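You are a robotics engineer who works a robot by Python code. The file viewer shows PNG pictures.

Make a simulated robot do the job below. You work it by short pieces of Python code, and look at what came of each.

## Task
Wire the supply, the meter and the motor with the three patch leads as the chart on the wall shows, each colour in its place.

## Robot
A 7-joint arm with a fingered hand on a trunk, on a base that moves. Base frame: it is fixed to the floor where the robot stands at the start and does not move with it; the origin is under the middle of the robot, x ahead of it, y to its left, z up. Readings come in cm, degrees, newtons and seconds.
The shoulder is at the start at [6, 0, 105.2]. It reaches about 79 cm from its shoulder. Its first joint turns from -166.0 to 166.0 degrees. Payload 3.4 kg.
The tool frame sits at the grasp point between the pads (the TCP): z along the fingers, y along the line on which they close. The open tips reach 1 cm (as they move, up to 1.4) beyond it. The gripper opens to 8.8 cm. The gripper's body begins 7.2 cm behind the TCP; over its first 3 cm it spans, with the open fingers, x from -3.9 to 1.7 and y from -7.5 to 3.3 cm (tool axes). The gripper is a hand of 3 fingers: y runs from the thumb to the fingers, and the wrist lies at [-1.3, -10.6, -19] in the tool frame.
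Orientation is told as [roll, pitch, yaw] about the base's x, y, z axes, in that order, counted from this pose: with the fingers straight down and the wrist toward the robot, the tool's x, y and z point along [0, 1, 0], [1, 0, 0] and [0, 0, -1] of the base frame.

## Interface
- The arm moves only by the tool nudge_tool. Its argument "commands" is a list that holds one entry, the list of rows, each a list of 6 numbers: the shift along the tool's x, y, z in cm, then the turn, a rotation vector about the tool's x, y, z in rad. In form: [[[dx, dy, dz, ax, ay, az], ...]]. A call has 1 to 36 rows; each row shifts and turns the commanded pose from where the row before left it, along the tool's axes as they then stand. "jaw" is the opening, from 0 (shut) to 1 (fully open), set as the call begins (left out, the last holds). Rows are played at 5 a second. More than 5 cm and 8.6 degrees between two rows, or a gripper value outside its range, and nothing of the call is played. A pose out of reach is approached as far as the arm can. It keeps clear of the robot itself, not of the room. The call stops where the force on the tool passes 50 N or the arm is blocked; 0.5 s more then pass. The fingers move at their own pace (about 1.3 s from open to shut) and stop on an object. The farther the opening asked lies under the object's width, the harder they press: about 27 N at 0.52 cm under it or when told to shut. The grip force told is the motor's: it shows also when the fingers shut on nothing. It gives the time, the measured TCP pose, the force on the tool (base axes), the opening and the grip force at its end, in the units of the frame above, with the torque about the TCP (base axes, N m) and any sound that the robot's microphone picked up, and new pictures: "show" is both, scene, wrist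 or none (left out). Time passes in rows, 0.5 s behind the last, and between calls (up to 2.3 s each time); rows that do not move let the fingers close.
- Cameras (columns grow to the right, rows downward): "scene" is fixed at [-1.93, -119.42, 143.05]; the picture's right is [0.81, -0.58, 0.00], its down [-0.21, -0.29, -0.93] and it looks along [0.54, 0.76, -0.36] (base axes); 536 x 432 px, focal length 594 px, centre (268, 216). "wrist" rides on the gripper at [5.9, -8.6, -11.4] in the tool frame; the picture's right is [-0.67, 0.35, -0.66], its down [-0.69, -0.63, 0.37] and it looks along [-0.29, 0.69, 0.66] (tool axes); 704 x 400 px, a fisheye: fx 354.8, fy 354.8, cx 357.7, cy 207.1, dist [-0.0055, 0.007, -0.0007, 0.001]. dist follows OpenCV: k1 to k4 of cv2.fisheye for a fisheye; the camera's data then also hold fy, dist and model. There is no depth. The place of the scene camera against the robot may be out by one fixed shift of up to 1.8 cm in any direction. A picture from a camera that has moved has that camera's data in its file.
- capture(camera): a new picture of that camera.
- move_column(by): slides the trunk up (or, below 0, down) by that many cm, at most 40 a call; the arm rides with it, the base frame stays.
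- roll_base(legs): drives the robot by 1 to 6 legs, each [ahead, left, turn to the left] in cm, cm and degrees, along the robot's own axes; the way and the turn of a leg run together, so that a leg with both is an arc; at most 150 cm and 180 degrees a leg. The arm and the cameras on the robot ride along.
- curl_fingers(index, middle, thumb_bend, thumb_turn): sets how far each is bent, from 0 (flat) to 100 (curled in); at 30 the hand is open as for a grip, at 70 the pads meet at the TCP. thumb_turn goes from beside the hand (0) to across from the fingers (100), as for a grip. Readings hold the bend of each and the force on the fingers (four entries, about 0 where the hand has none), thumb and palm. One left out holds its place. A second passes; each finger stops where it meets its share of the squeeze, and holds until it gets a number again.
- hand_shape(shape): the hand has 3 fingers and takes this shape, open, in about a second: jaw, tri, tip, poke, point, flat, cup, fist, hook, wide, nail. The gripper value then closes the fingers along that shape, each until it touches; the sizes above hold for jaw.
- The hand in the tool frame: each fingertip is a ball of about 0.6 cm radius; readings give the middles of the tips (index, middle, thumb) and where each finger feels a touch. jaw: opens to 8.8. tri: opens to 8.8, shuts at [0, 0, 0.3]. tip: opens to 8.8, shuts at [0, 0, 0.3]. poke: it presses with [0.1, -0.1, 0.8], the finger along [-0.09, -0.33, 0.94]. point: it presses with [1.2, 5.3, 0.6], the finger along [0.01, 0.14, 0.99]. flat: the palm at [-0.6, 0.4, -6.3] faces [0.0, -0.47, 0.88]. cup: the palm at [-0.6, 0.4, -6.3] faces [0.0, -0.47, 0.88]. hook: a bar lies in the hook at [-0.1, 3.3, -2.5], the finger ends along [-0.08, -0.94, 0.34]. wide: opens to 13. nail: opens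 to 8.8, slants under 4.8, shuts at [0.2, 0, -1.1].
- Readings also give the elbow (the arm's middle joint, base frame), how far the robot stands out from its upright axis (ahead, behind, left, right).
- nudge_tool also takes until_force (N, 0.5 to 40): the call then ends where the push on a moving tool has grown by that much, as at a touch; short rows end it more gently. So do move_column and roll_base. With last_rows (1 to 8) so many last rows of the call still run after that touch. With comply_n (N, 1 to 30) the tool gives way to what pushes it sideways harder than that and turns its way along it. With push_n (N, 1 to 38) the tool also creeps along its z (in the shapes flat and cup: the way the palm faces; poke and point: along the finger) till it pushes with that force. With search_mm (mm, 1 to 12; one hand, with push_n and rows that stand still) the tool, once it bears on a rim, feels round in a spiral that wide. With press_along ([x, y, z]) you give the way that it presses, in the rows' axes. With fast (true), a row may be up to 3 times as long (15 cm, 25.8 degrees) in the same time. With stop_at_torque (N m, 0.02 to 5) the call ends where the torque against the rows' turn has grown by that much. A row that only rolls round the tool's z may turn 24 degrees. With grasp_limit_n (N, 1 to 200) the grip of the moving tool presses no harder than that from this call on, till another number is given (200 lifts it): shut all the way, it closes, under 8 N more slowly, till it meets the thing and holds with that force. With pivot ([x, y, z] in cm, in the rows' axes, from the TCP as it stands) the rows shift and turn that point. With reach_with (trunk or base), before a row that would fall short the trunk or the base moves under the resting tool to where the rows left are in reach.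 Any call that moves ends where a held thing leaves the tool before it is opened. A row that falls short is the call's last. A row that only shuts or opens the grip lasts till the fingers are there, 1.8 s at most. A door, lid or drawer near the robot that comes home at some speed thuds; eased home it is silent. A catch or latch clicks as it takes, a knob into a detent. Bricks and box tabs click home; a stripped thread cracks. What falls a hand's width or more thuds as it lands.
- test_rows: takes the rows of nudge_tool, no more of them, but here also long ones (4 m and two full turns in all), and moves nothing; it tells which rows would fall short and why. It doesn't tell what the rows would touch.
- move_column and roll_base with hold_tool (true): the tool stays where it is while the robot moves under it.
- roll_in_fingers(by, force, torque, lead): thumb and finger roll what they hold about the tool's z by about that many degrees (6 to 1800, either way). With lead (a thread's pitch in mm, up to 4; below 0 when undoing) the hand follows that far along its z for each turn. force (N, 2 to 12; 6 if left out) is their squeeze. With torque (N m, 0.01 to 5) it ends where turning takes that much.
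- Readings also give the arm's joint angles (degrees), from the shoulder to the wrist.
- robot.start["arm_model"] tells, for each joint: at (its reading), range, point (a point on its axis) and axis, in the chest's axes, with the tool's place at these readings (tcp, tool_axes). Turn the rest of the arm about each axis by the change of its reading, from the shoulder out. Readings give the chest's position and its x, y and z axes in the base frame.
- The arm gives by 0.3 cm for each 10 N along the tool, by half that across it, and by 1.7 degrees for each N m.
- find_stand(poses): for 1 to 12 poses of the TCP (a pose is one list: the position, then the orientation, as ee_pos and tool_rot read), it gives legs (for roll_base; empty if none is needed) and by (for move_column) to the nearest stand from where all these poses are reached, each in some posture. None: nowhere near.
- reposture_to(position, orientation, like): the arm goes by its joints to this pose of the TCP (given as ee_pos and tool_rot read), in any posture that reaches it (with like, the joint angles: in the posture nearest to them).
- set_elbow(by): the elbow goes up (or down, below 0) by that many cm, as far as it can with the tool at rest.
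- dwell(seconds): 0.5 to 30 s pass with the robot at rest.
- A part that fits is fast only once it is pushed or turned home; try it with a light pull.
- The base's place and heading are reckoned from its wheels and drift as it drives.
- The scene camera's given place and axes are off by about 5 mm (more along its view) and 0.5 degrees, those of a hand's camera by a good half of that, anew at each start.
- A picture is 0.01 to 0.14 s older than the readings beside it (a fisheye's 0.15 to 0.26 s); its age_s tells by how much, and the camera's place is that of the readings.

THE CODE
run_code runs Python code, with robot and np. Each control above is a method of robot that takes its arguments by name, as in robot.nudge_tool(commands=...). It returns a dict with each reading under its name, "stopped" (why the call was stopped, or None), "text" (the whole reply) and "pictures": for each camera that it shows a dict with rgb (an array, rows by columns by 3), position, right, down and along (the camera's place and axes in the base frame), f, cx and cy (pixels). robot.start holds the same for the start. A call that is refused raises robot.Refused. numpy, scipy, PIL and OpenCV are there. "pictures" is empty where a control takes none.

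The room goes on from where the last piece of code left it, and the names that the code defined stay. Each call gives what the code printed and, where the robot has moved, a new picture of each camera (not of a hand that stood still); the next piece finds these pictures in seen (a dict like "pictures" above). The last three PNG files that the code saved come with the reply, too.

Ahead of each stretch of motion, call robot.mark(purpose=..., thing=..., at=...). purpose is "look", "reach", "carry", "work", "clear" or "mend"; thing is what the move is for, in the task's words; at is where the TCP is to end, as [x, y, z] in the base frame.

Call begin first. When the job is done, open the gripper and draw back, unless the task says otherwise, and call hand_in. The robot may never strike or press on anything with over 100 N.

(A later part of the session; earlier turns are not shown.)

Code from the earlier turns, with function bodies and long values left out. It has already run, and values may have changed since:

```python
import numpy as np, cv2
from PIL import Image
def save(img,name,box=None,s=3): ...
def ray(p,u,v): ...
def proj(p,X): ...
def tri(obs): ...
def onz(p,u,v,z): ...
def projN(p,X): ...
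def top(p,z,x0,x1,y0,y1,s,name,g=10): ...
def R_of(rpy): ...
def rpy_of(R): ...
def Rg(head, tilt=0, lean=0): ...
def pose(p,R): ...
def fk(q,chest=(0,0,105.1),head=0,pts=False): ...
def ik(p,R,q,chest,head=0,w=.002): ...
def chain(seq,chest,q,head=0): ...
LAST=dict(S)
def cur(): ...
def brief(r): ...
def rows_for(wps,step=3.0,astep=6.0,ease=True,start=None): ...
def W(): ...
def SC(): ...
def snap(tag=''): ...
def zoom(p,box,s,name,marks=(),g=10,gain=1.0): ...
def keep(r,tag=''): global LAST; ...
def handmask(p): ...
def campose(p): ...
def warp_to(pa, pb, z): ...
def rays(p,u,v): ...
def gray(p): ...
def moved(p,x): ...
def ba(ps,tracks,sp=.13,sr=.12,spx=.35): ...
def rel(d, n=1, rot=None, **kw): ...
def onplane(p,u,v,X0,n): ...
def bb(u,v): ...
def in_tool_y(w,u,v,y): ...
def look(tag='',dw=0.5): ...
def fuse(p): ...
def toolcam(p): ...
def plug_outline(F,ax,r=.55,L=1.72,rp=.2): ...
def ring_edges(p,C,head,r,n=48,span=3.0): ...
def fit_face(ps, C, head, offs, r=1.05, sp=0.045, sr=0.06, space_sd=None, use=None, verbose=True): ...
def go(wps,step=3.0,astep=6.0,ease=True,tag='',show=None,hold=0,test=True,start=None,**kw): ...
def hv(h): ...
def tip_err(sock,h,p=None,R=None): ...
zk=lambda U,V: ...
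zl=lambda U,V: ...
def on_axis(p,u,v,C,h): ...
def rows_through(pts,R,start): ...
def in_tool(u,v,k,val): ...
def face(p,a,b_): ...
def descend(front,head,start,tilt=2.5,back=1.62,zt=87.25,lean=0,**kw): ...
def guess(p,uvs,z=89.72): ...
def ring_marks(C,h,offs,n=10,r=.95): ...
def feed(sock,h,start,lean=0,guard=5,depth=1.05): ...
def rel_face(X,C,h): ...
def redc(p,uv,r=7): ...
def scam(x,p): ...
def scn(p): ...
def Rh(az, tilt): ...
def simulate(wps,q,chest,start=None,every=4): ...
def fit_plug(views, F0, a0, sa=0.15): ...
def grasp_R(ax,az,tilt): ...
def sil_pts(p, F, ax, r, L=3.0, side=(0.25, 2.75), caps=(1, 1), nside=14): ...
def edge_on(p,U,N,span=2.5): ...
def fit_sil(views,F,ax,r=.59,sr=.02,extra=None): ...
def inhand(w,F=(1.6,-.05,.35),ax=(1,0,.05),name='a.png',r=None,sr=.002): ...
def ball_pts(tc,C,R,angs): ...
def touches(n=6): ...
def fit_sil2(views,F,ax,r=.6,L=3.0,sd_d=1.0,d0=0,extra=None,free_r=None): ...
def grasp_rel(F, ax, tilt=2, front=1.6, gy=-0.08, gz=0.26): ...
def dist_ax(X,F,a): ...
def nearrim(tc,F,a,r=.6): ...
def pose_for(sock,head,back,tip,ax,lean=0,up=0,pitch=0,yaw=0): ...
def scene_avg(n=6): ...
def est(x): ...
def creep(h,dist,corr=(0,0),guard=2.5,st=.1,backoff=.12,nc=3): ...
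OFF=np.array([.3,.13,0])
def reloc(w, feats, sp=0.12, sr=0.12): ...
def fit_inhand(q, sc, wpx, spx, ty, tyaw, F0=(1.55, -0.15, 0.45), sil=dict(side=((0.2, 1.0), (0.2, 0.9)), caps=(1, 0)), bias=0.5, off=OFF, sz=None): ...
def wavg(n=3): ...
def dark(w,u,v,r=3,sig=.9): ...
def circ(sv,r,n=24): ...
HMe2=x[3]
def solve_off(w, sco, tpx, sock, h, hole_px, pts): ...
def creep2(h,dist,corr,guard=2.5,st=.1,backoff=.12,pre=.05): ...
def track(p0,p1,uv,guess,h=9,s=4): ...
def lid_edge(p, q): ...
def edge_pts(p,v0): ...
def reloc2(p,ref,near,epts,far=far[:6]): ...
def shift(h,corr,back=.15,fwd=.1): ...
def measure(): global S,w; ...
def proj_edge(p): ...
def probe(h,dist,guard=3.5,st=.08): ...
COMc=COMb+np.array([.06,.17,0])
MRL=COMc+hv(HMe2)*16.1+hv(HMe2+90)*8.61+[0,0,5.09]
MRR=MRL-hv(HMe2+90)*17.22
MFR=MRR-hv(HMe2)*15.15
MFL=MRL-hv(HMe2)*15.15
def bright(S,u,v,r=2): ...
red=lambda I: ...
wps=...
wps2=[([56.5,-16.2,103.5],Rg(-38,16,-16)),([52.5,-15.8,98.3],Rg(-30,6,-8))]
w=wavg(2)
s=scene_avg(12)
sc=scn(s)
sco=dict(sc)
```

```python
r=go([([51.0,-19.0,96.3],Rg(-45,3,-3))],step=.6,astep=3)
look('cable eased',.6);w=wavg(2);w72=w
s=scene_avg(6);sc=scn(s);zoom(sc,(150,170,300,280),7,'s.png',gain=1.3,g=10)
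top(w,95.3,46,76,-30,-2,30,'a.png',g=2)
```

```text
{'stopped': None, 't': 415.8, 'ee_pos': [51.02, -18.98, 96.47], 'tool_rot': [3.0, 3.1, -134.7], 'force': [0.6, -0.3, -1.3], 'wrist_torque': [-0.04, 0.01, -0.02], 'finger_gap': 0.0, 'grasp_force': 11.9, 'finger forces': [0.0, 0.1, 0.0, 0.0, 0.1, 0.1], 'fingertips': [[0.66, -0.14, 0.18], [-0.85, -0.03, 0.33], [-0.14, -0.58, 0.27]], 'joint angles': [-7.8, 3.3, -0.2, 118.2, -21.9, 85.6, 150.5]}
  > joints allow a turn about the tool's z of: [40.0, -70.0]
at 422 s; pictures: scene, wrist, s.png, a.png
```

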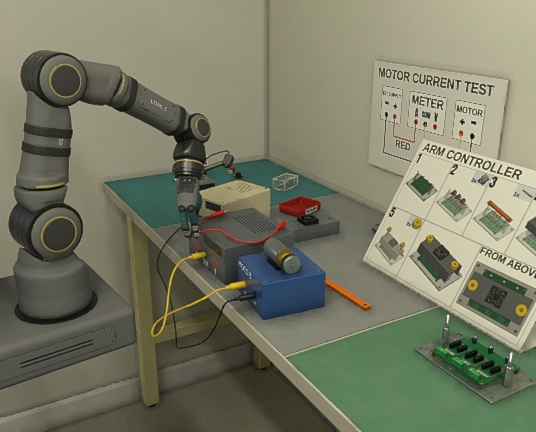

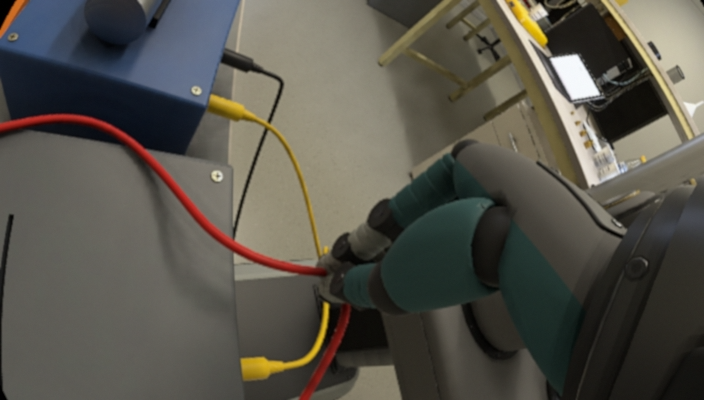

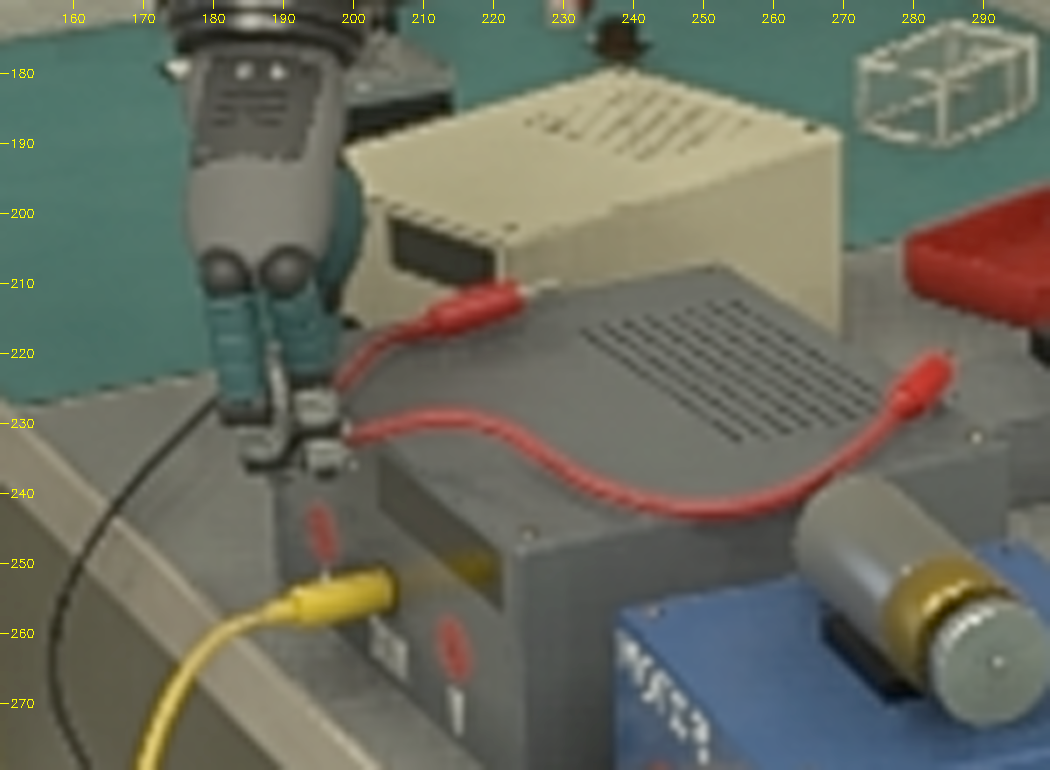

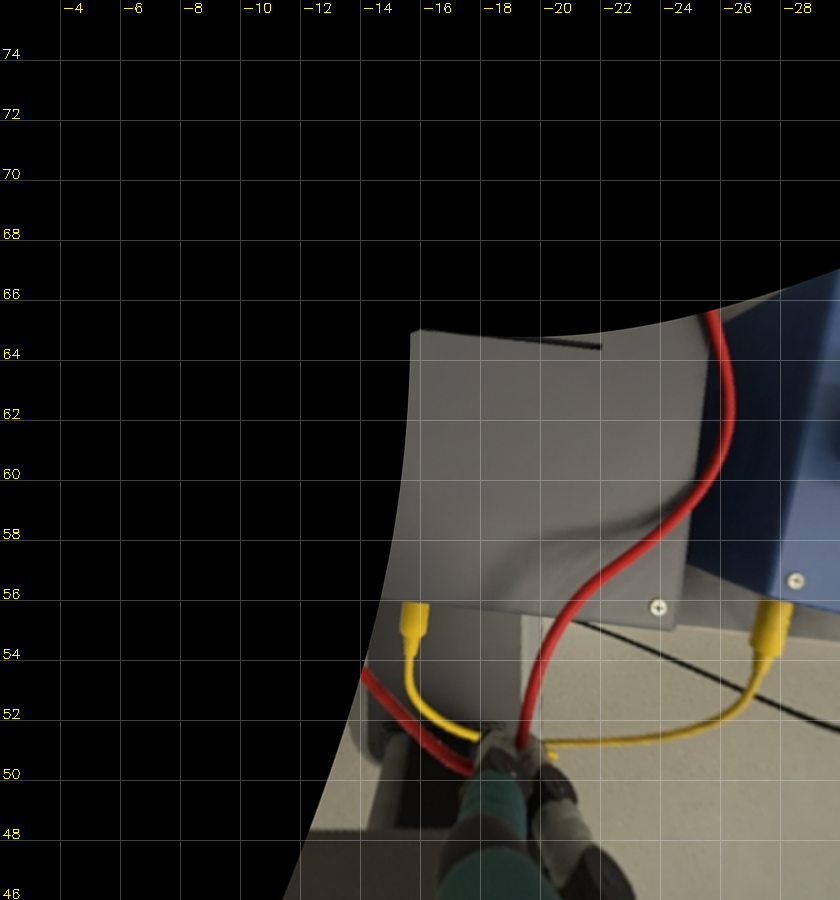

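```python
sco=dict(sc);sco['position']=sc['position']+OFF
def lidpos(pts,z=95.3): return [rel_face(onz(sco,u-.75,v-.5,z),COMc,HMe2).round(1)[:2] for u,v in pts]
print('A',lidpos([(211.3,215),(223,211.7)]),'B',lidpos([(277.7,227.3),(284,221.7)]))
r=go([([46.8,-17.2,95.8],Rg(-48,2,0))],step=.5,astep=3)
look('cable drawn',.6);w=wavg(2);w73=w
s=scene_avg(6);sc=scn(s);zoom(sc,(140,170,300,280),7,'s.png',gain=1.3,g=10)
top(w,95.3,44,74,-30,-2,30,'a.png',g=2)
```

```text
A [array([5.2, 7.5]), array([8.5, 8.3])] B [array([14.7, -6.1]), array([17.7, -3.9])]
{'stopped': None, 't': 427.7, 'ee_pos': [46.78, -17.25, 95.81], 'tool_rot': [2.3, 0.2, -138.0], 'force': [0.4, -0.1, 0.0], 'wrist_torque': [0.01, -0.02, -0.01], 'finger_gap': 0.0, 'grasp_force': 11.6, 'finger forces': [0.1, 0.0, 0.0, 0.0, 0.1, 0.0], 'fingertips': [[0.66, -0.14, 0.18], [-0.85, -0.03, 0.33], [-0.14, -0.58, 0.27]], 'joint angles': [-10.0, -0.4, 1.9, 124.8, -18.9, 88.0, 157.0]}
  > joints allow a turn about the tool's z of: [30.0, -60.0]
at 429 s; pictures: scene, wrist, s.png, a.png
```

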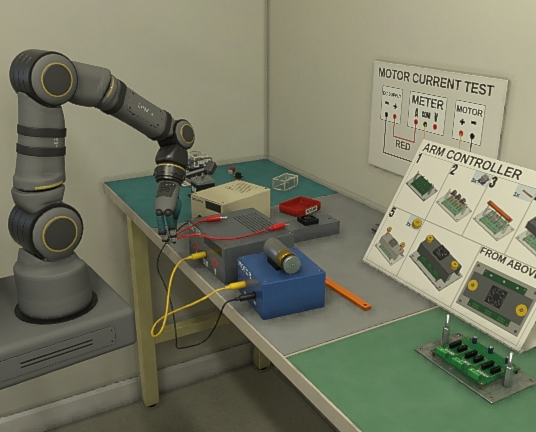

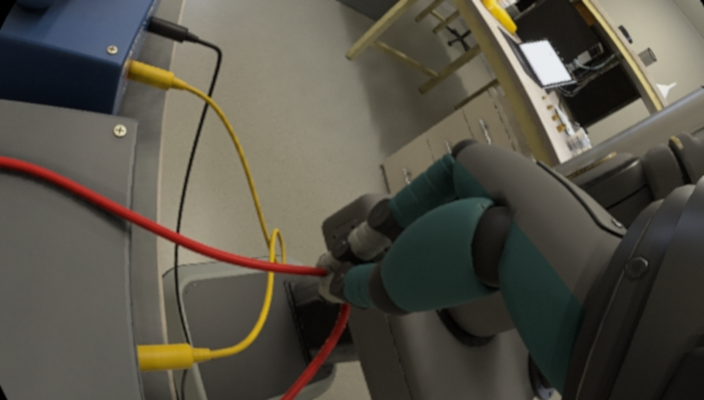

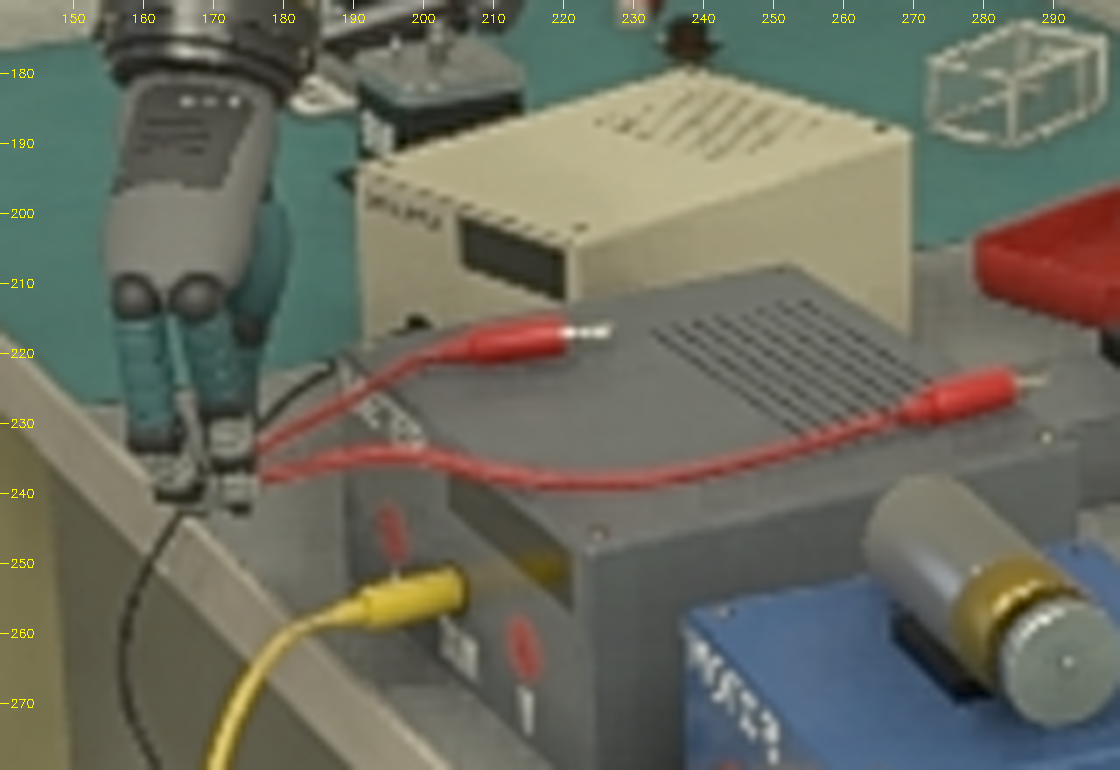

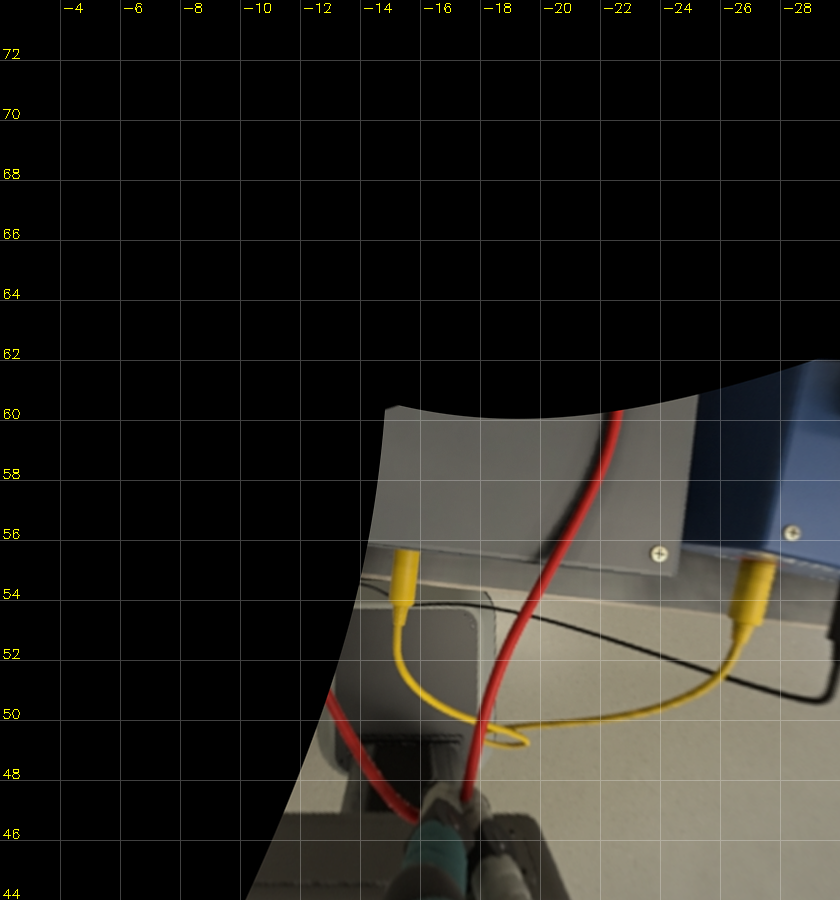

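```python
print('A',lidpos([(207,219),(220,217)]),'B',lidpos([(271.5,227.5),(284,224.7)]))
p,R=cur()
robot.mark(purpose='reach',thing='red lead, first plug',at=[60.5,-10.7,95.7])
rows=[[0.]*6]*2+rows_for([(p+[0,0,2.5],R),([50,-15.5,101],Rg(-40,2)),([56.5,-12,101.3],Rg(-25,2)),([60,-10.8,100.6],Rg(-18,2))],1.6,4)
t=robot.test_rows(commands=[rows]);assert 'every row is in reach' in t['text'],t['text']
r=keep(robot.nudge_tool(commands=[rows],jaw=.33));brief(r)
look('rA above',.8);w=wavg(3);w74=w
Image.fromarray(cv2.resize(w['rgb'],None,fx=1.6,fy=1.6,interpolation=cv2.INTER_CUBIC)).save('w.png')
s=scene_avg(6);sc=scn(s);zoom(sc,(140,170,300,290),7,'s.png',gain=1.3,g=10)
top(w,95.3,50,76,-30,-2,30,'a.png',g=2)
```

```text
A [array([3.3, 5.6]), array([6.4, 5.4])] B [array([13.5, -5.6]), array([16.7, -5.4])]
{'stopped': None, 't': 433.4, 'ee_pos': [60.07, -10.94, 100.49], 'tool_rot': [1.2, -0.3, -108.1], 'force': [0.6, 0.0, -0.9], 'wrist_torque': [0.02, -0.02, 0.03], 'finger_gap': 2.87, 'grasp_force': 0.0, 'finger forces': [0.1, 0.0, 0.1, 0.0, 0.0, 0.0], 'fingertips': [[0.46, 1.97, 0.37], [-0.95, 2.01, 0.23], [-0.02, -2.22, 0.23]], 'joint angles': [-15.1, 17.8, 7.1, 93.1, -30.4, 94.4, 135.5]}
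  > joints allow a turn about the tool's z of: [60.0, -270.0]
at 434 s; pictures: scene, wrist, w.png, s.png, a.png
```

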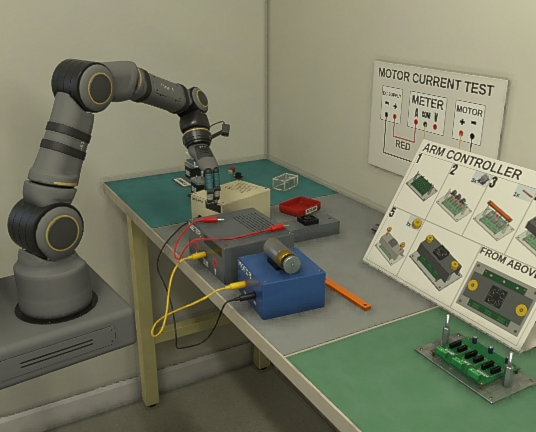

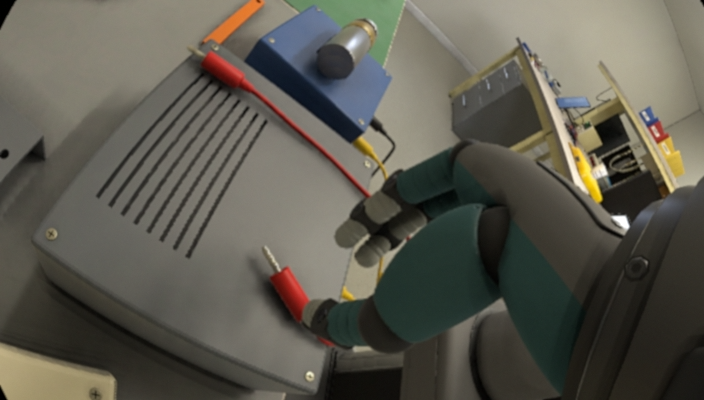

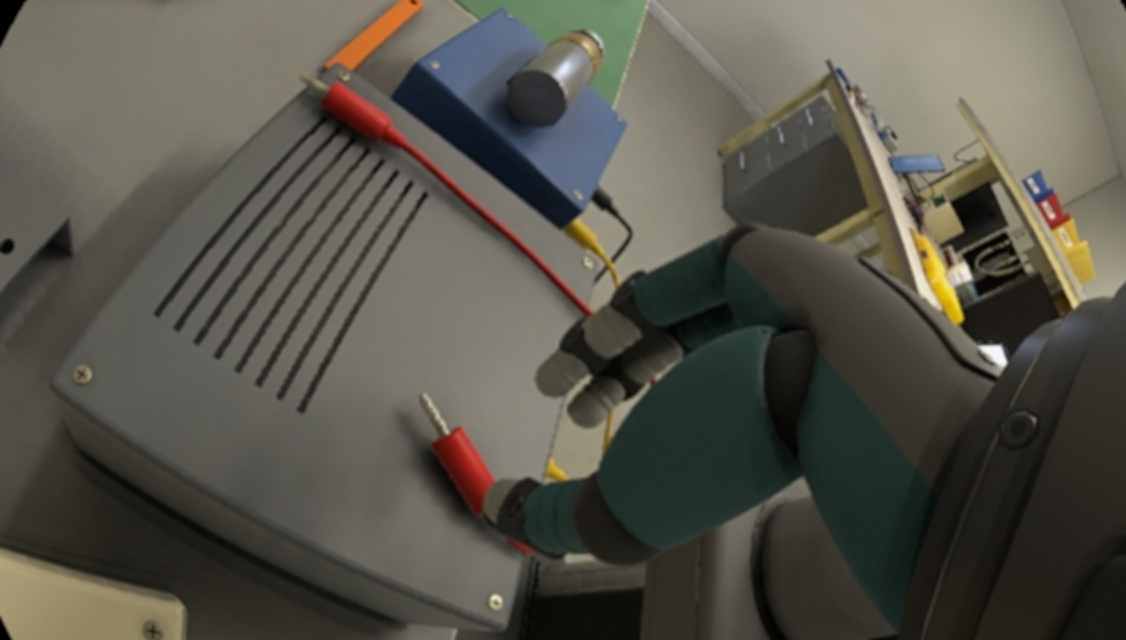

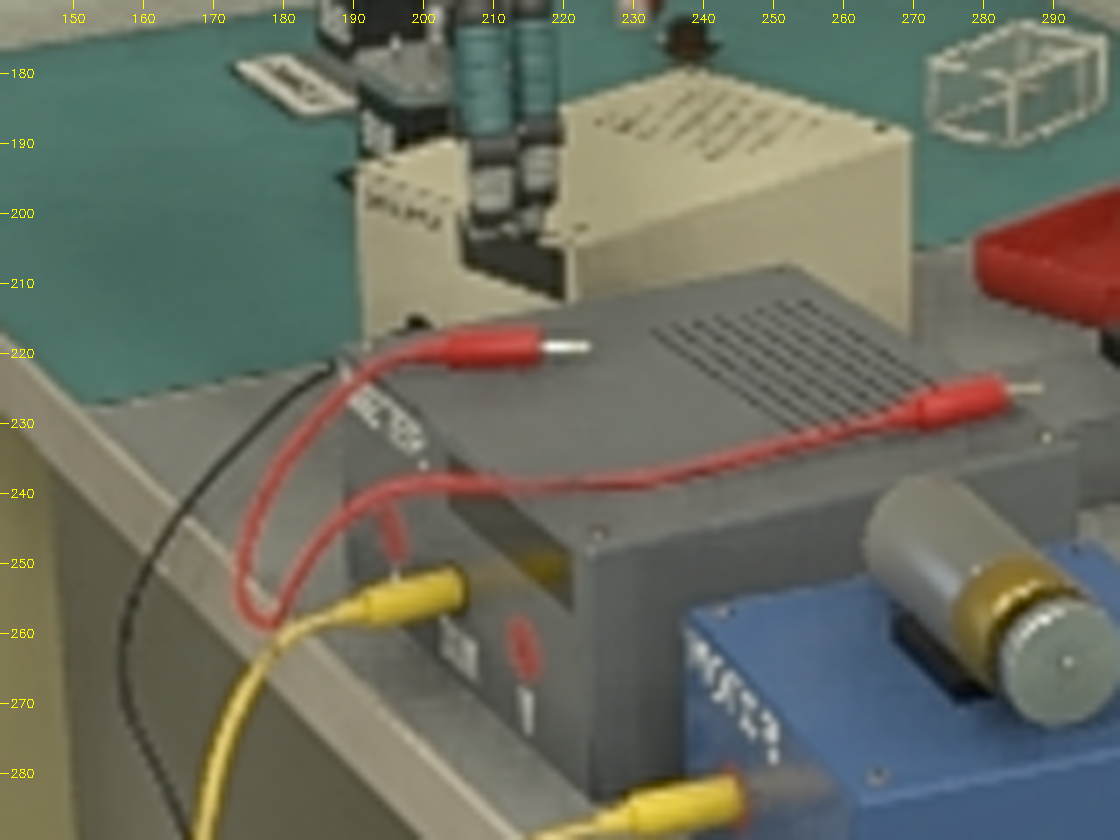

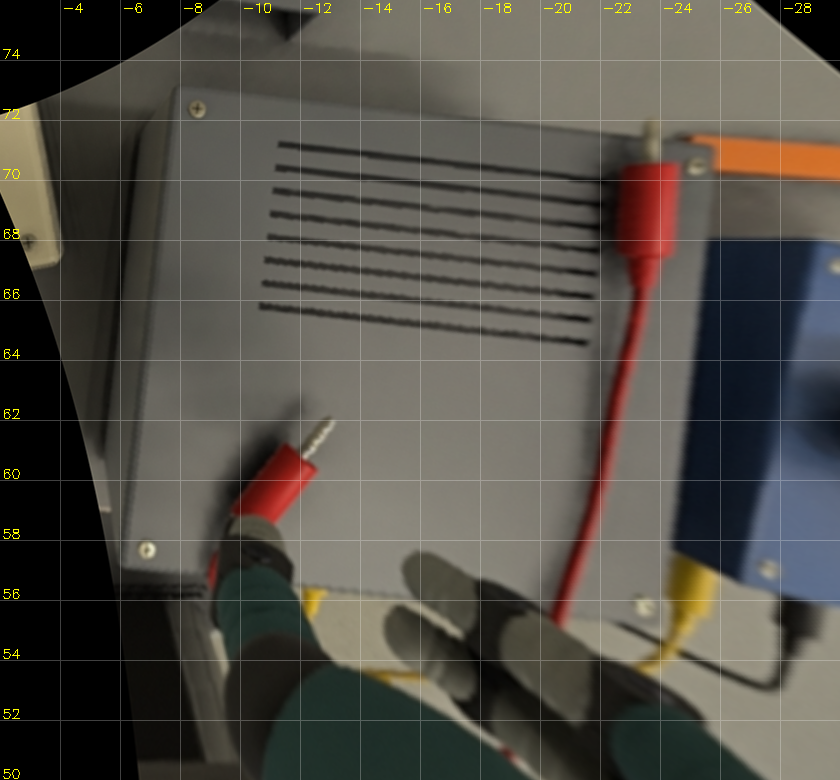

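```python
sco=dict(sc);sco['position']=sc['position']+OFF
zoom(w,(245,230,345,350),8,'a.png',gain=1.2)
zoom(sc,(195,208,230,228),26,'s.png',gain=1.0,g=5)
a=dark(w,51.5,233.5,1.5);b=dark(w,310,376,1.5);print(a,b,proj(w,MRL),proj(w,MFL),proj(w,MFR),proj(w,MRR))
q74=reloc(w,[(MRL,a,.7),(MFL,b,.7),(MFR,(367.5,163.5),1.),(MRR,(215,46.7),1.)],sp=.15,sr=.12)
print('tip',tri([(sco,224-.75,219-.5),(q74,264.3,246.5)]),'front',tri([(sco,217-.75,219.1-.5),(q74,281,272.5)]))
T0=onz(q74,264.3,246.5,95.3);F0=onz(q74,281,272.5,95.3);print(T0,F0,np.linalg.norm(T0-F0))
```

```text
[ 50.5 233.4] [309.6 376.6] [ 48.803 236.879] [308.407 378.616] [366.47  163.977] [213.172  47.395]
shift [ 0.028  0.136 -0.05 ] turn [-0.017  0.015  0.094] res [ 0.044  0.673 -0.073 -0.178 -0.077 -0.61  -0.184 -0.416]
tip (array([ 62.17, -12.78,  95.59]), [0.02, 0.02]) front (array([ 60.87, -11.81,  95.55]), [0.08, 0.08])
[ 62.04 -12.91  95.3 ] [ 60.68 -11.88  95.3 ] 1.7060187572239636
at 434 s; pictures: a.png, s.png
```

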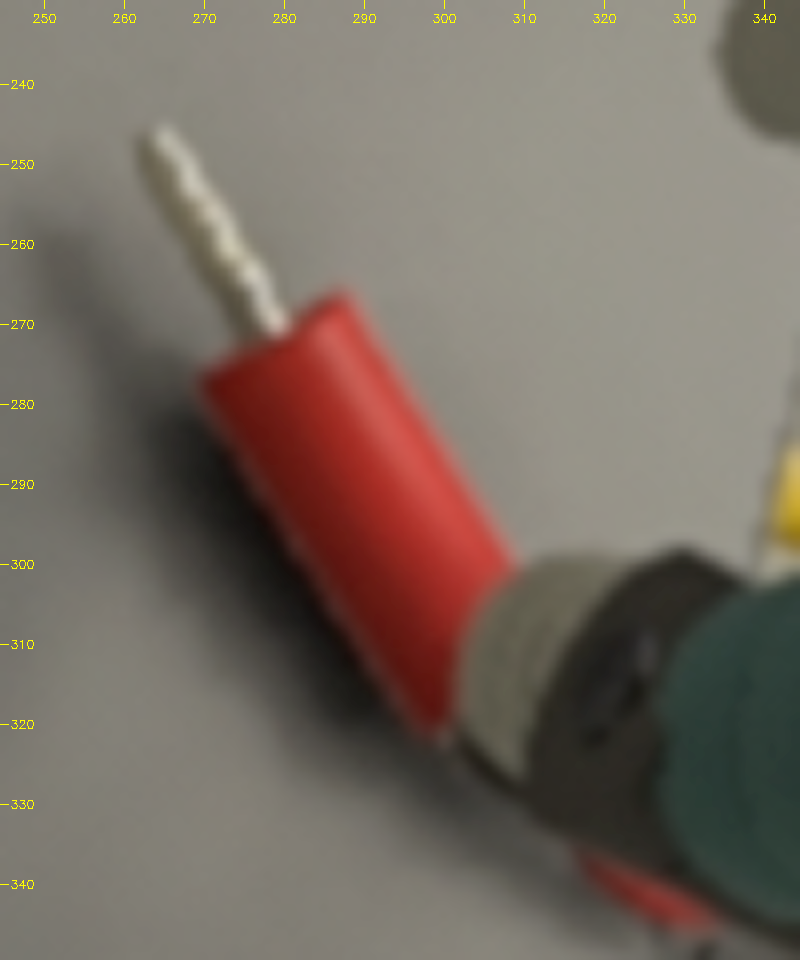

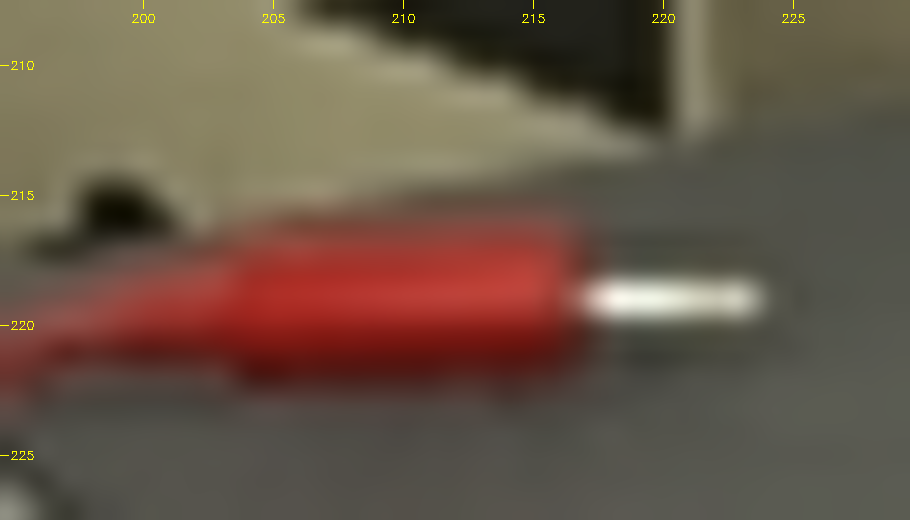

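```python
ZL=95.42
T0=onz(w,263.3,245.6,ZL);F0=onz(w,278.5,271.4,ZL);print(T0,F0,np.linalg.norm(T0-F0))
kw=dict(side=((.2,2.0),(.2,2.0)),caps=(0,0))
Fr,Ar,b_=fit_sil2([(w,kw)],F0,hv(-37),d0=.3,sd_d=.3,extra=lambda F,A:np.r_[(F[2]-ZL)/.005,A[2]/.003,((T0-F)@A-1.67)/.03,((F0-F)@A)/.02])
HA=np.degrees(np.arctan2(Ar[1],Ar[0]));FA=Fr;print(FA,HA)
assert abs(HA+37)<7
r=descend(FA,HA,(w['tp'],w['tR']),tilt=2.3,back=1.5,zt=95.75)
look('rA down',.5);w=wavg(1);w75=w;print(LAST.get('touch'),LAST['finger forces'],LAST['mean force'],LAST['ee_pos'],w['tp'])
zoom(w,(250,190,400,320),7,'w.png',marks=[FA,FA-hv(HA)*3,FA+hv(HA)*1.7,(310.5,254.5)])
print(w['tR'].T@(FA-w['tp']))
```

```text
[ 62.11 -13.04  95.42] [ 60.85 -11.99  95.42] 1.640152431940395
front [ 60.875 -11.946  95.42 ] axis [ 0.778 -0.629  0.   ] bias 0.56 r 0.600 sd [0.016 0.014 0.005 0.003 0.006 0.048 0.001] rms 0.14
[ 60.875 -11.946  95.42 ] -38.95126356642216
{'stopped': "stopped in row 13: the force on the tool changed by as much as was asked; the commanded pose now lies on the row's line, as far along as the tool got", 't': 437.9, 'ee_pos': [59.64, -11.19, 95.61], 'tool_rot': [2.3, -0.2, -129.1], 'force': [-0.5, 0.5, 1.2], 'wrist_torque': [0.01, 0.05, 0.01], 'finger_gap': 2.91, 'grasp_force': 0.0, 'finger forces': [0.1, 1.6, 0.0, 0.1, 0.1, 0.1], 'fingertips': [[0.46, 1.97, 0.37], [-0.94, 2.1, 0.34], [-0.02, -2.22, 0.23]], 'joint angles': [-12.2, 25.8, 7.2, 91.0, -23.1, 95.4, 154.0]}
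  > touch: [-, [-1.32, 1.84, 0.96], -]
  > joints allow a turn about the tool's z of: [70.0, -120.0]
  > stopped in row 13: the force on the tool changed by as much as was asked; the commanded pose now lies on the row's line, as far along as the tool got
[None, [-1.29, 1.88, 1.0], None] [0.0, 1.6, 0.1, 0.0, 0.0, 0.0] [-0.97, -0.05, 1.95] [59.64, -11.19, 95.61] [ 59.618 -11.204  95.567]
[ 1.436 -0.217  0.205]
at 439 s; pictures: scene, wrist, w.png
```

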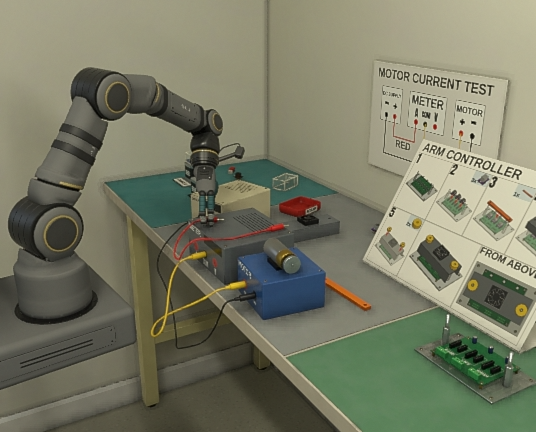

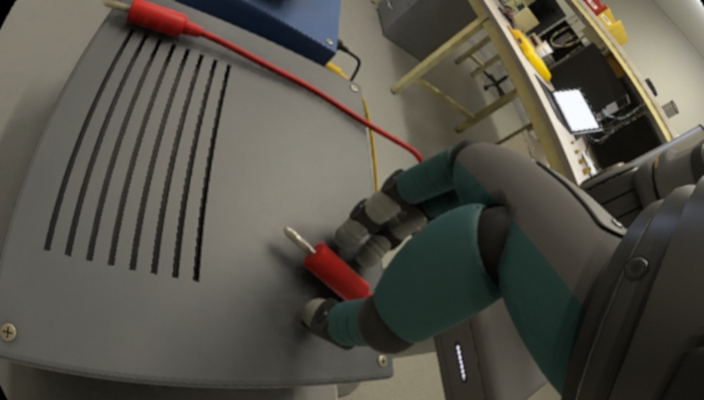

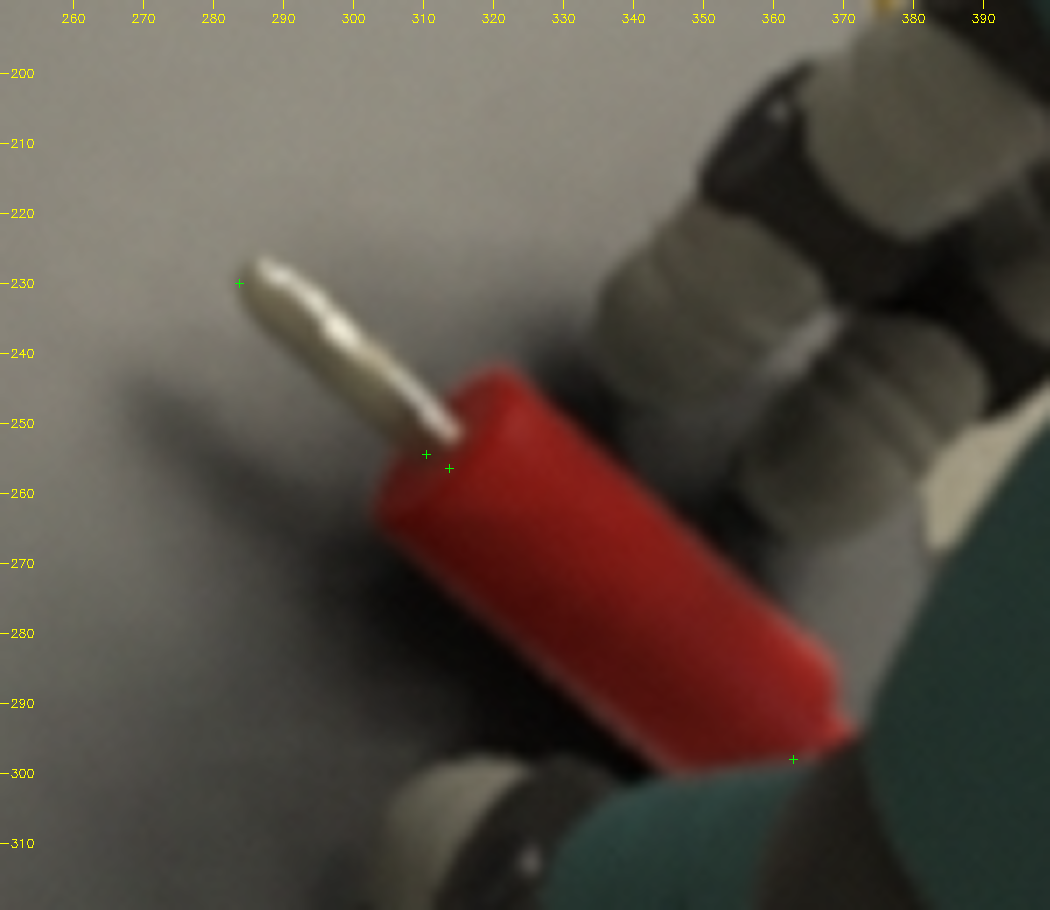

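```python
print(in_tool(313,253,2,.35))
r=keep(robot.nudge_tool(commands=[[[0.]*6]*2],jaw=0,grasp_limit_n=12));brief(r)
ok=r['finger_gap']>0.45 and min(r['finger forces'][:2])>2.5
if ok:
    robot.mark(purpose='carry',thing='red lead, first plug to supply +',at=[62.5,-1.1,90.2])
    r=rel([0,0,3.],5)
w=fuse(look('rA lifted'));w76=w;print(LAST['t'],LAST.get('touch'),LAST['finger forces'],LAST['finger_gap'],LAST['fingertips'])
zoom(w,(265,215,385,305),8,'w.png',marks=[(313,253)],gain=1.3)
s=scene_avg(2);sc=scn(s);s76=sc;zoom(sc,(160,185,300,275),8,'s.png',gain=1.3,g=10)
zoom(sc,(195,195,230,215),26,'a.png',gain=1.0,g=5)
```

```text
[ 1.487 -0.007  0.35 ]
{'stopped': None, 't': 440.2, 'ee_pos': [59.64, -11.18, 95.61], 'tool_rot': [2.3, -0.2, -129.0], 'force': [-1.2, 0.4, 2.2], 'wrist_torque': [-0.02, 0.03, 0.0], 'finger_gap': 0.75, 'grasp_force': 12.3, 'finger forces': [9.2, 3.2, 0.1, 0.0, 11.2, 0.0], 'fingertips': [[0.63, 0.71, 0.43], [-0.83, 0.99, 0.26], [-0.03, -1.24, 0.18]], 'joint angles': [-12.2, 25.7, 7.2, 91.1, -23.1, 95.3, 154.0]}
  > mean force: [-1.2, -0.88, 2.53]
  > touch: [[0.56, 0.49, 0.42], [-1.0, 0.57, 0.27], [0.02, -0.75, 0.19]]
  > joints allow a turn about the tool's z of: [70.0, -120.0]
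{'stopped': None, 't': 441.7, 'ee_pos': [59.45, -10.98, 98.72], 'tool_rot': [2.3, -0.1, -129.0], 'force': [-0.2, 1.0, 0.1], 'wrist_torque': [-0.02, -0.02, -0.02], 'finger_gap': 0.66, 'grasp_force': 12.4, 'finger forces': [7.8, 3.3, 0.0, 0.1, 11.6, 0.0], 'fingertips': [[0.63, 0.63, 0.42], [-1.0, 1.0, 0.3], [-0.03, -1.24, 0.18]], 'joint angles': [-12.5, 23.3, 7.1, 88.6, -22.9, 99.7, 152.2]}
  > touch: [[0.42, 0.32, 0.29], [-1.03, 0.69, 0.28], [-0.02, -0.82, 0.15]]
  > joints allow a turn about the tool's z of: [30.0, -340.0]
442.2 [[0.49, 0.22, 0.38], [-0.97, 0.56, 0.32], [0.01, -0.78, 0.12]] [7.9, 3.3, 0.1, 0.0, 11.6, 0.0] 0.66 [[0.63, 0.63, 0.42], [-1.0, 1.0, 0.3], [-0.03, -1.24, 0.18]]
at 442 s; pictures: scene, wrist, w.png, s.png, a.png
```

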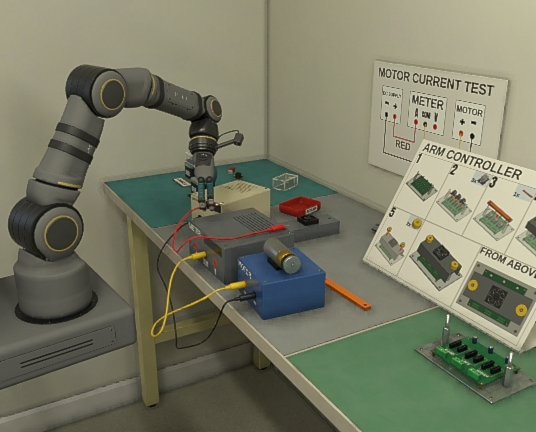

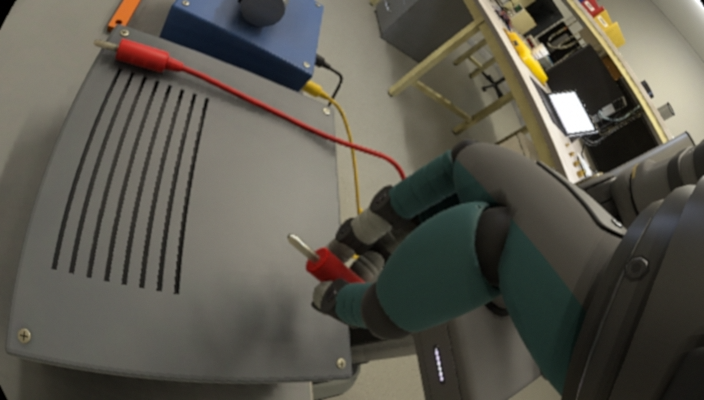

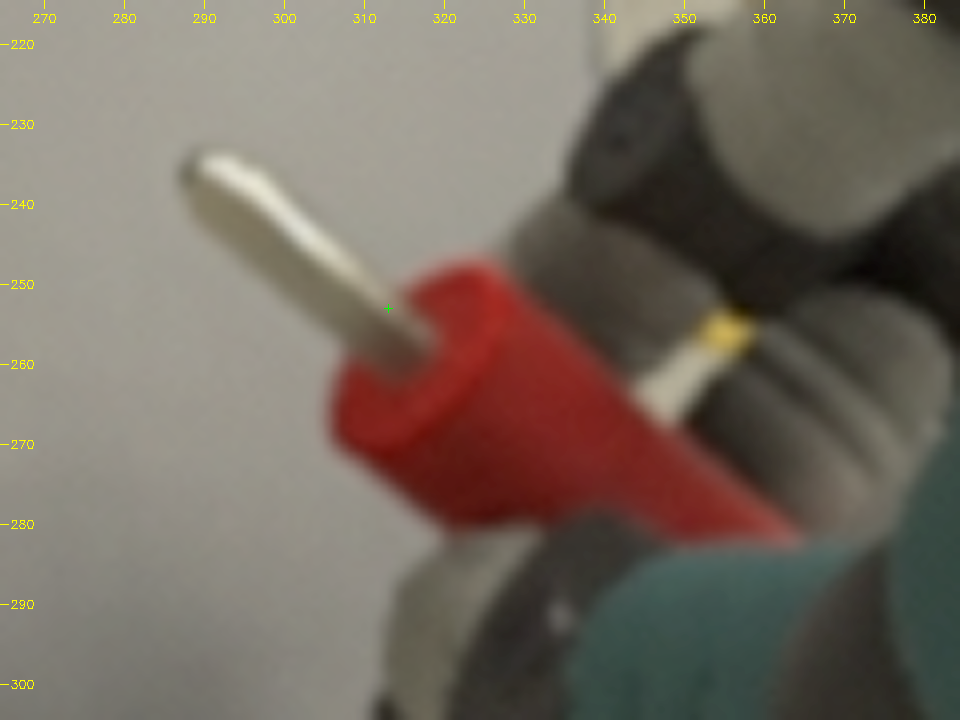

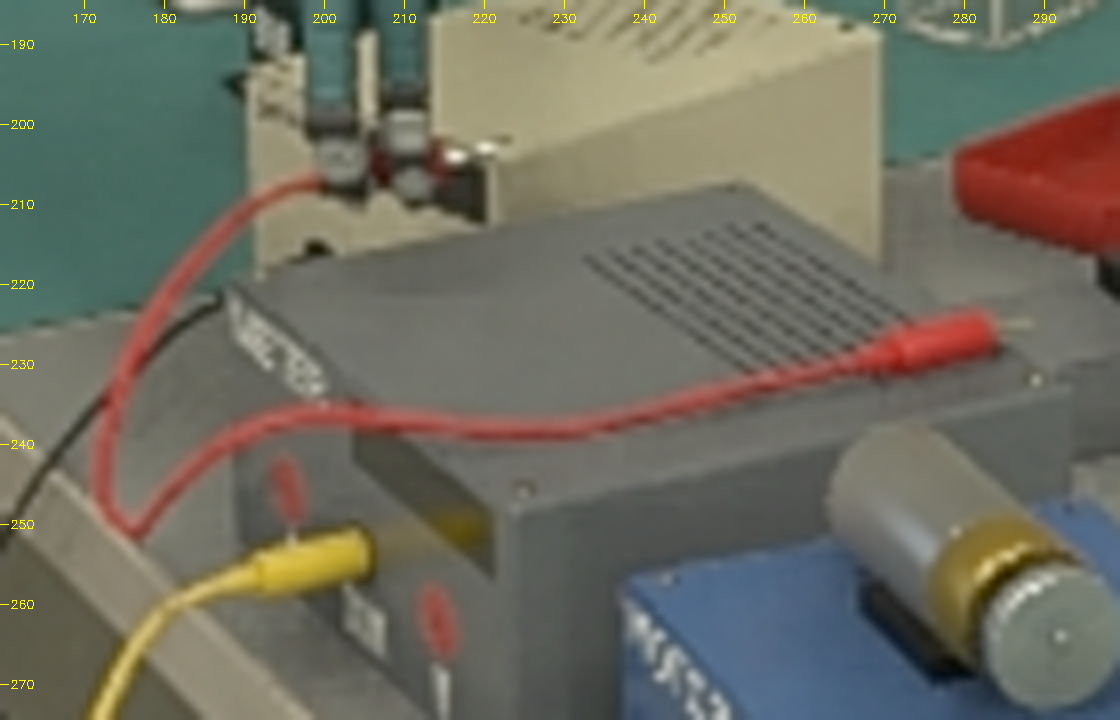

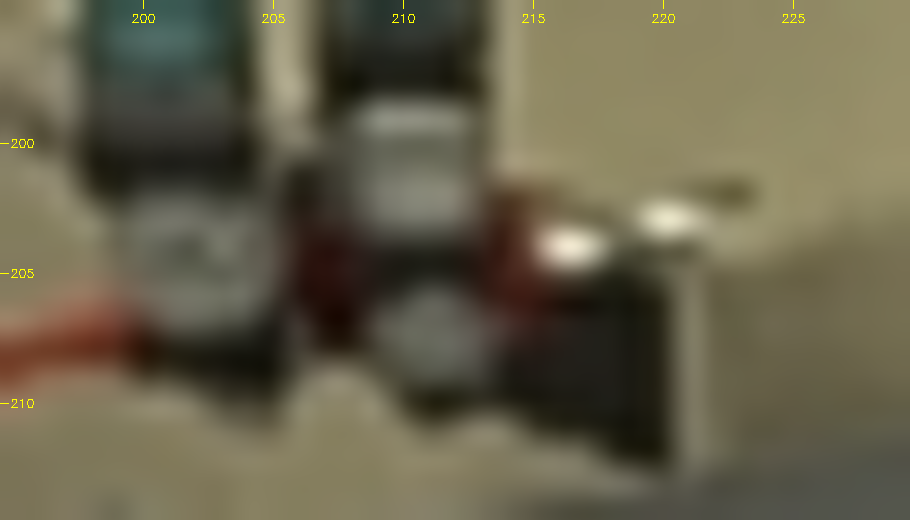

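```python
robot.mark(purpose='mend',thing='red lead, first plug: set down to grip anew',at=[60.6,-11.3,95.8])
p,R=cur();tgt=np.array([60.6,-11.3,95.85])
rows=rows_for([(np.r_[tgt[:2],96.8],Rg(-37,3.5)),(tgt,Rg(-37,3.5))],.7,3,ease=False)
r=keep(robot.nudge_tool(commands=[rows],until_force=3));brief(r)
wa=fuse(snap())
r=keep(robot.nudge_tool(commands=[[[0.]*6]*2],jaw=.3));brief(r)
look('rA down again',.5);w=wavg(2);w77=w
ims=[]
for p_ in (wa,w):
    zoom(p_,(255,205,385,315),6,'t.png',marks=[(313,253)],gain=1.3);ims.append(np.array(Image.open('t.png')))
Image.fromarray(np.hstack(ims)).save('w.png')
s=scene_avg(8);sc=scn(s);zoom(sc,(190,200,235,228),22,'a.png',gain=1.0,g=5)
```

```text
{'stopped': None, 't': 444.1, 'ee_pos': [60.77, -11.49, 95.81], 'tool_rot': [3.5, 0.4, -127.2], 'force': [1.1, 0.0, -0.1], 'wrist_torque': [-0.01, -0.02, 0.02], 'finger_gap': 0.74, 'grasp_force': 12.1, 'finger forces': [9.2, 2.6, 0.0, 0.0, 12.2, 0.1], 'fingertips': [[0.45, 0.54, 0.41], [-1.02, 0.96, 0.34], [-0.03, -1.24, 0.18]], 'joint angles': [-12.6, 26.4, 6.6, 89.6, -24.6, 94.5, 152.4]}
  > touch: [[0.41, 0.33, 0.22], [-1.02, 0.49, 0.31], [0.15, -0.76, 0.22]]
  > joints allow a turn about the tool's z of: [70.0, -120.0]
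{'stopped': None, 't': 445.8, 'ee_pos': [60.73, -11.5, 95.83], 'tool_rot': [3.5, 0.4, -127.2], 'force': [1.0, 0.8, 1.0], 'wrist_torque': [0.02, 0.01, -0.02], 'finger_gap': 2.58, 'grasp_force': 0.1, 'finger forces': [0.1, 0.0, 0.0, 0.1, 0.1, 0.1], 'fingertips': [[0.56, 1.98, 0.35], [-1.01, 1.89, 0.3], [-0.04, -1.97, 0.16]], 'joint angles': [-12.5, 26.3, 6.6, 89.8, -24.6, 94.5, 152.4]}
  > mean force: [0.01, -0.14, 0.2]
  > joints allow a turn about the tool's z of: [70.0, -120.0]
at 446 s; pictures: scene, wrist, t.png, w.png, a.png
```

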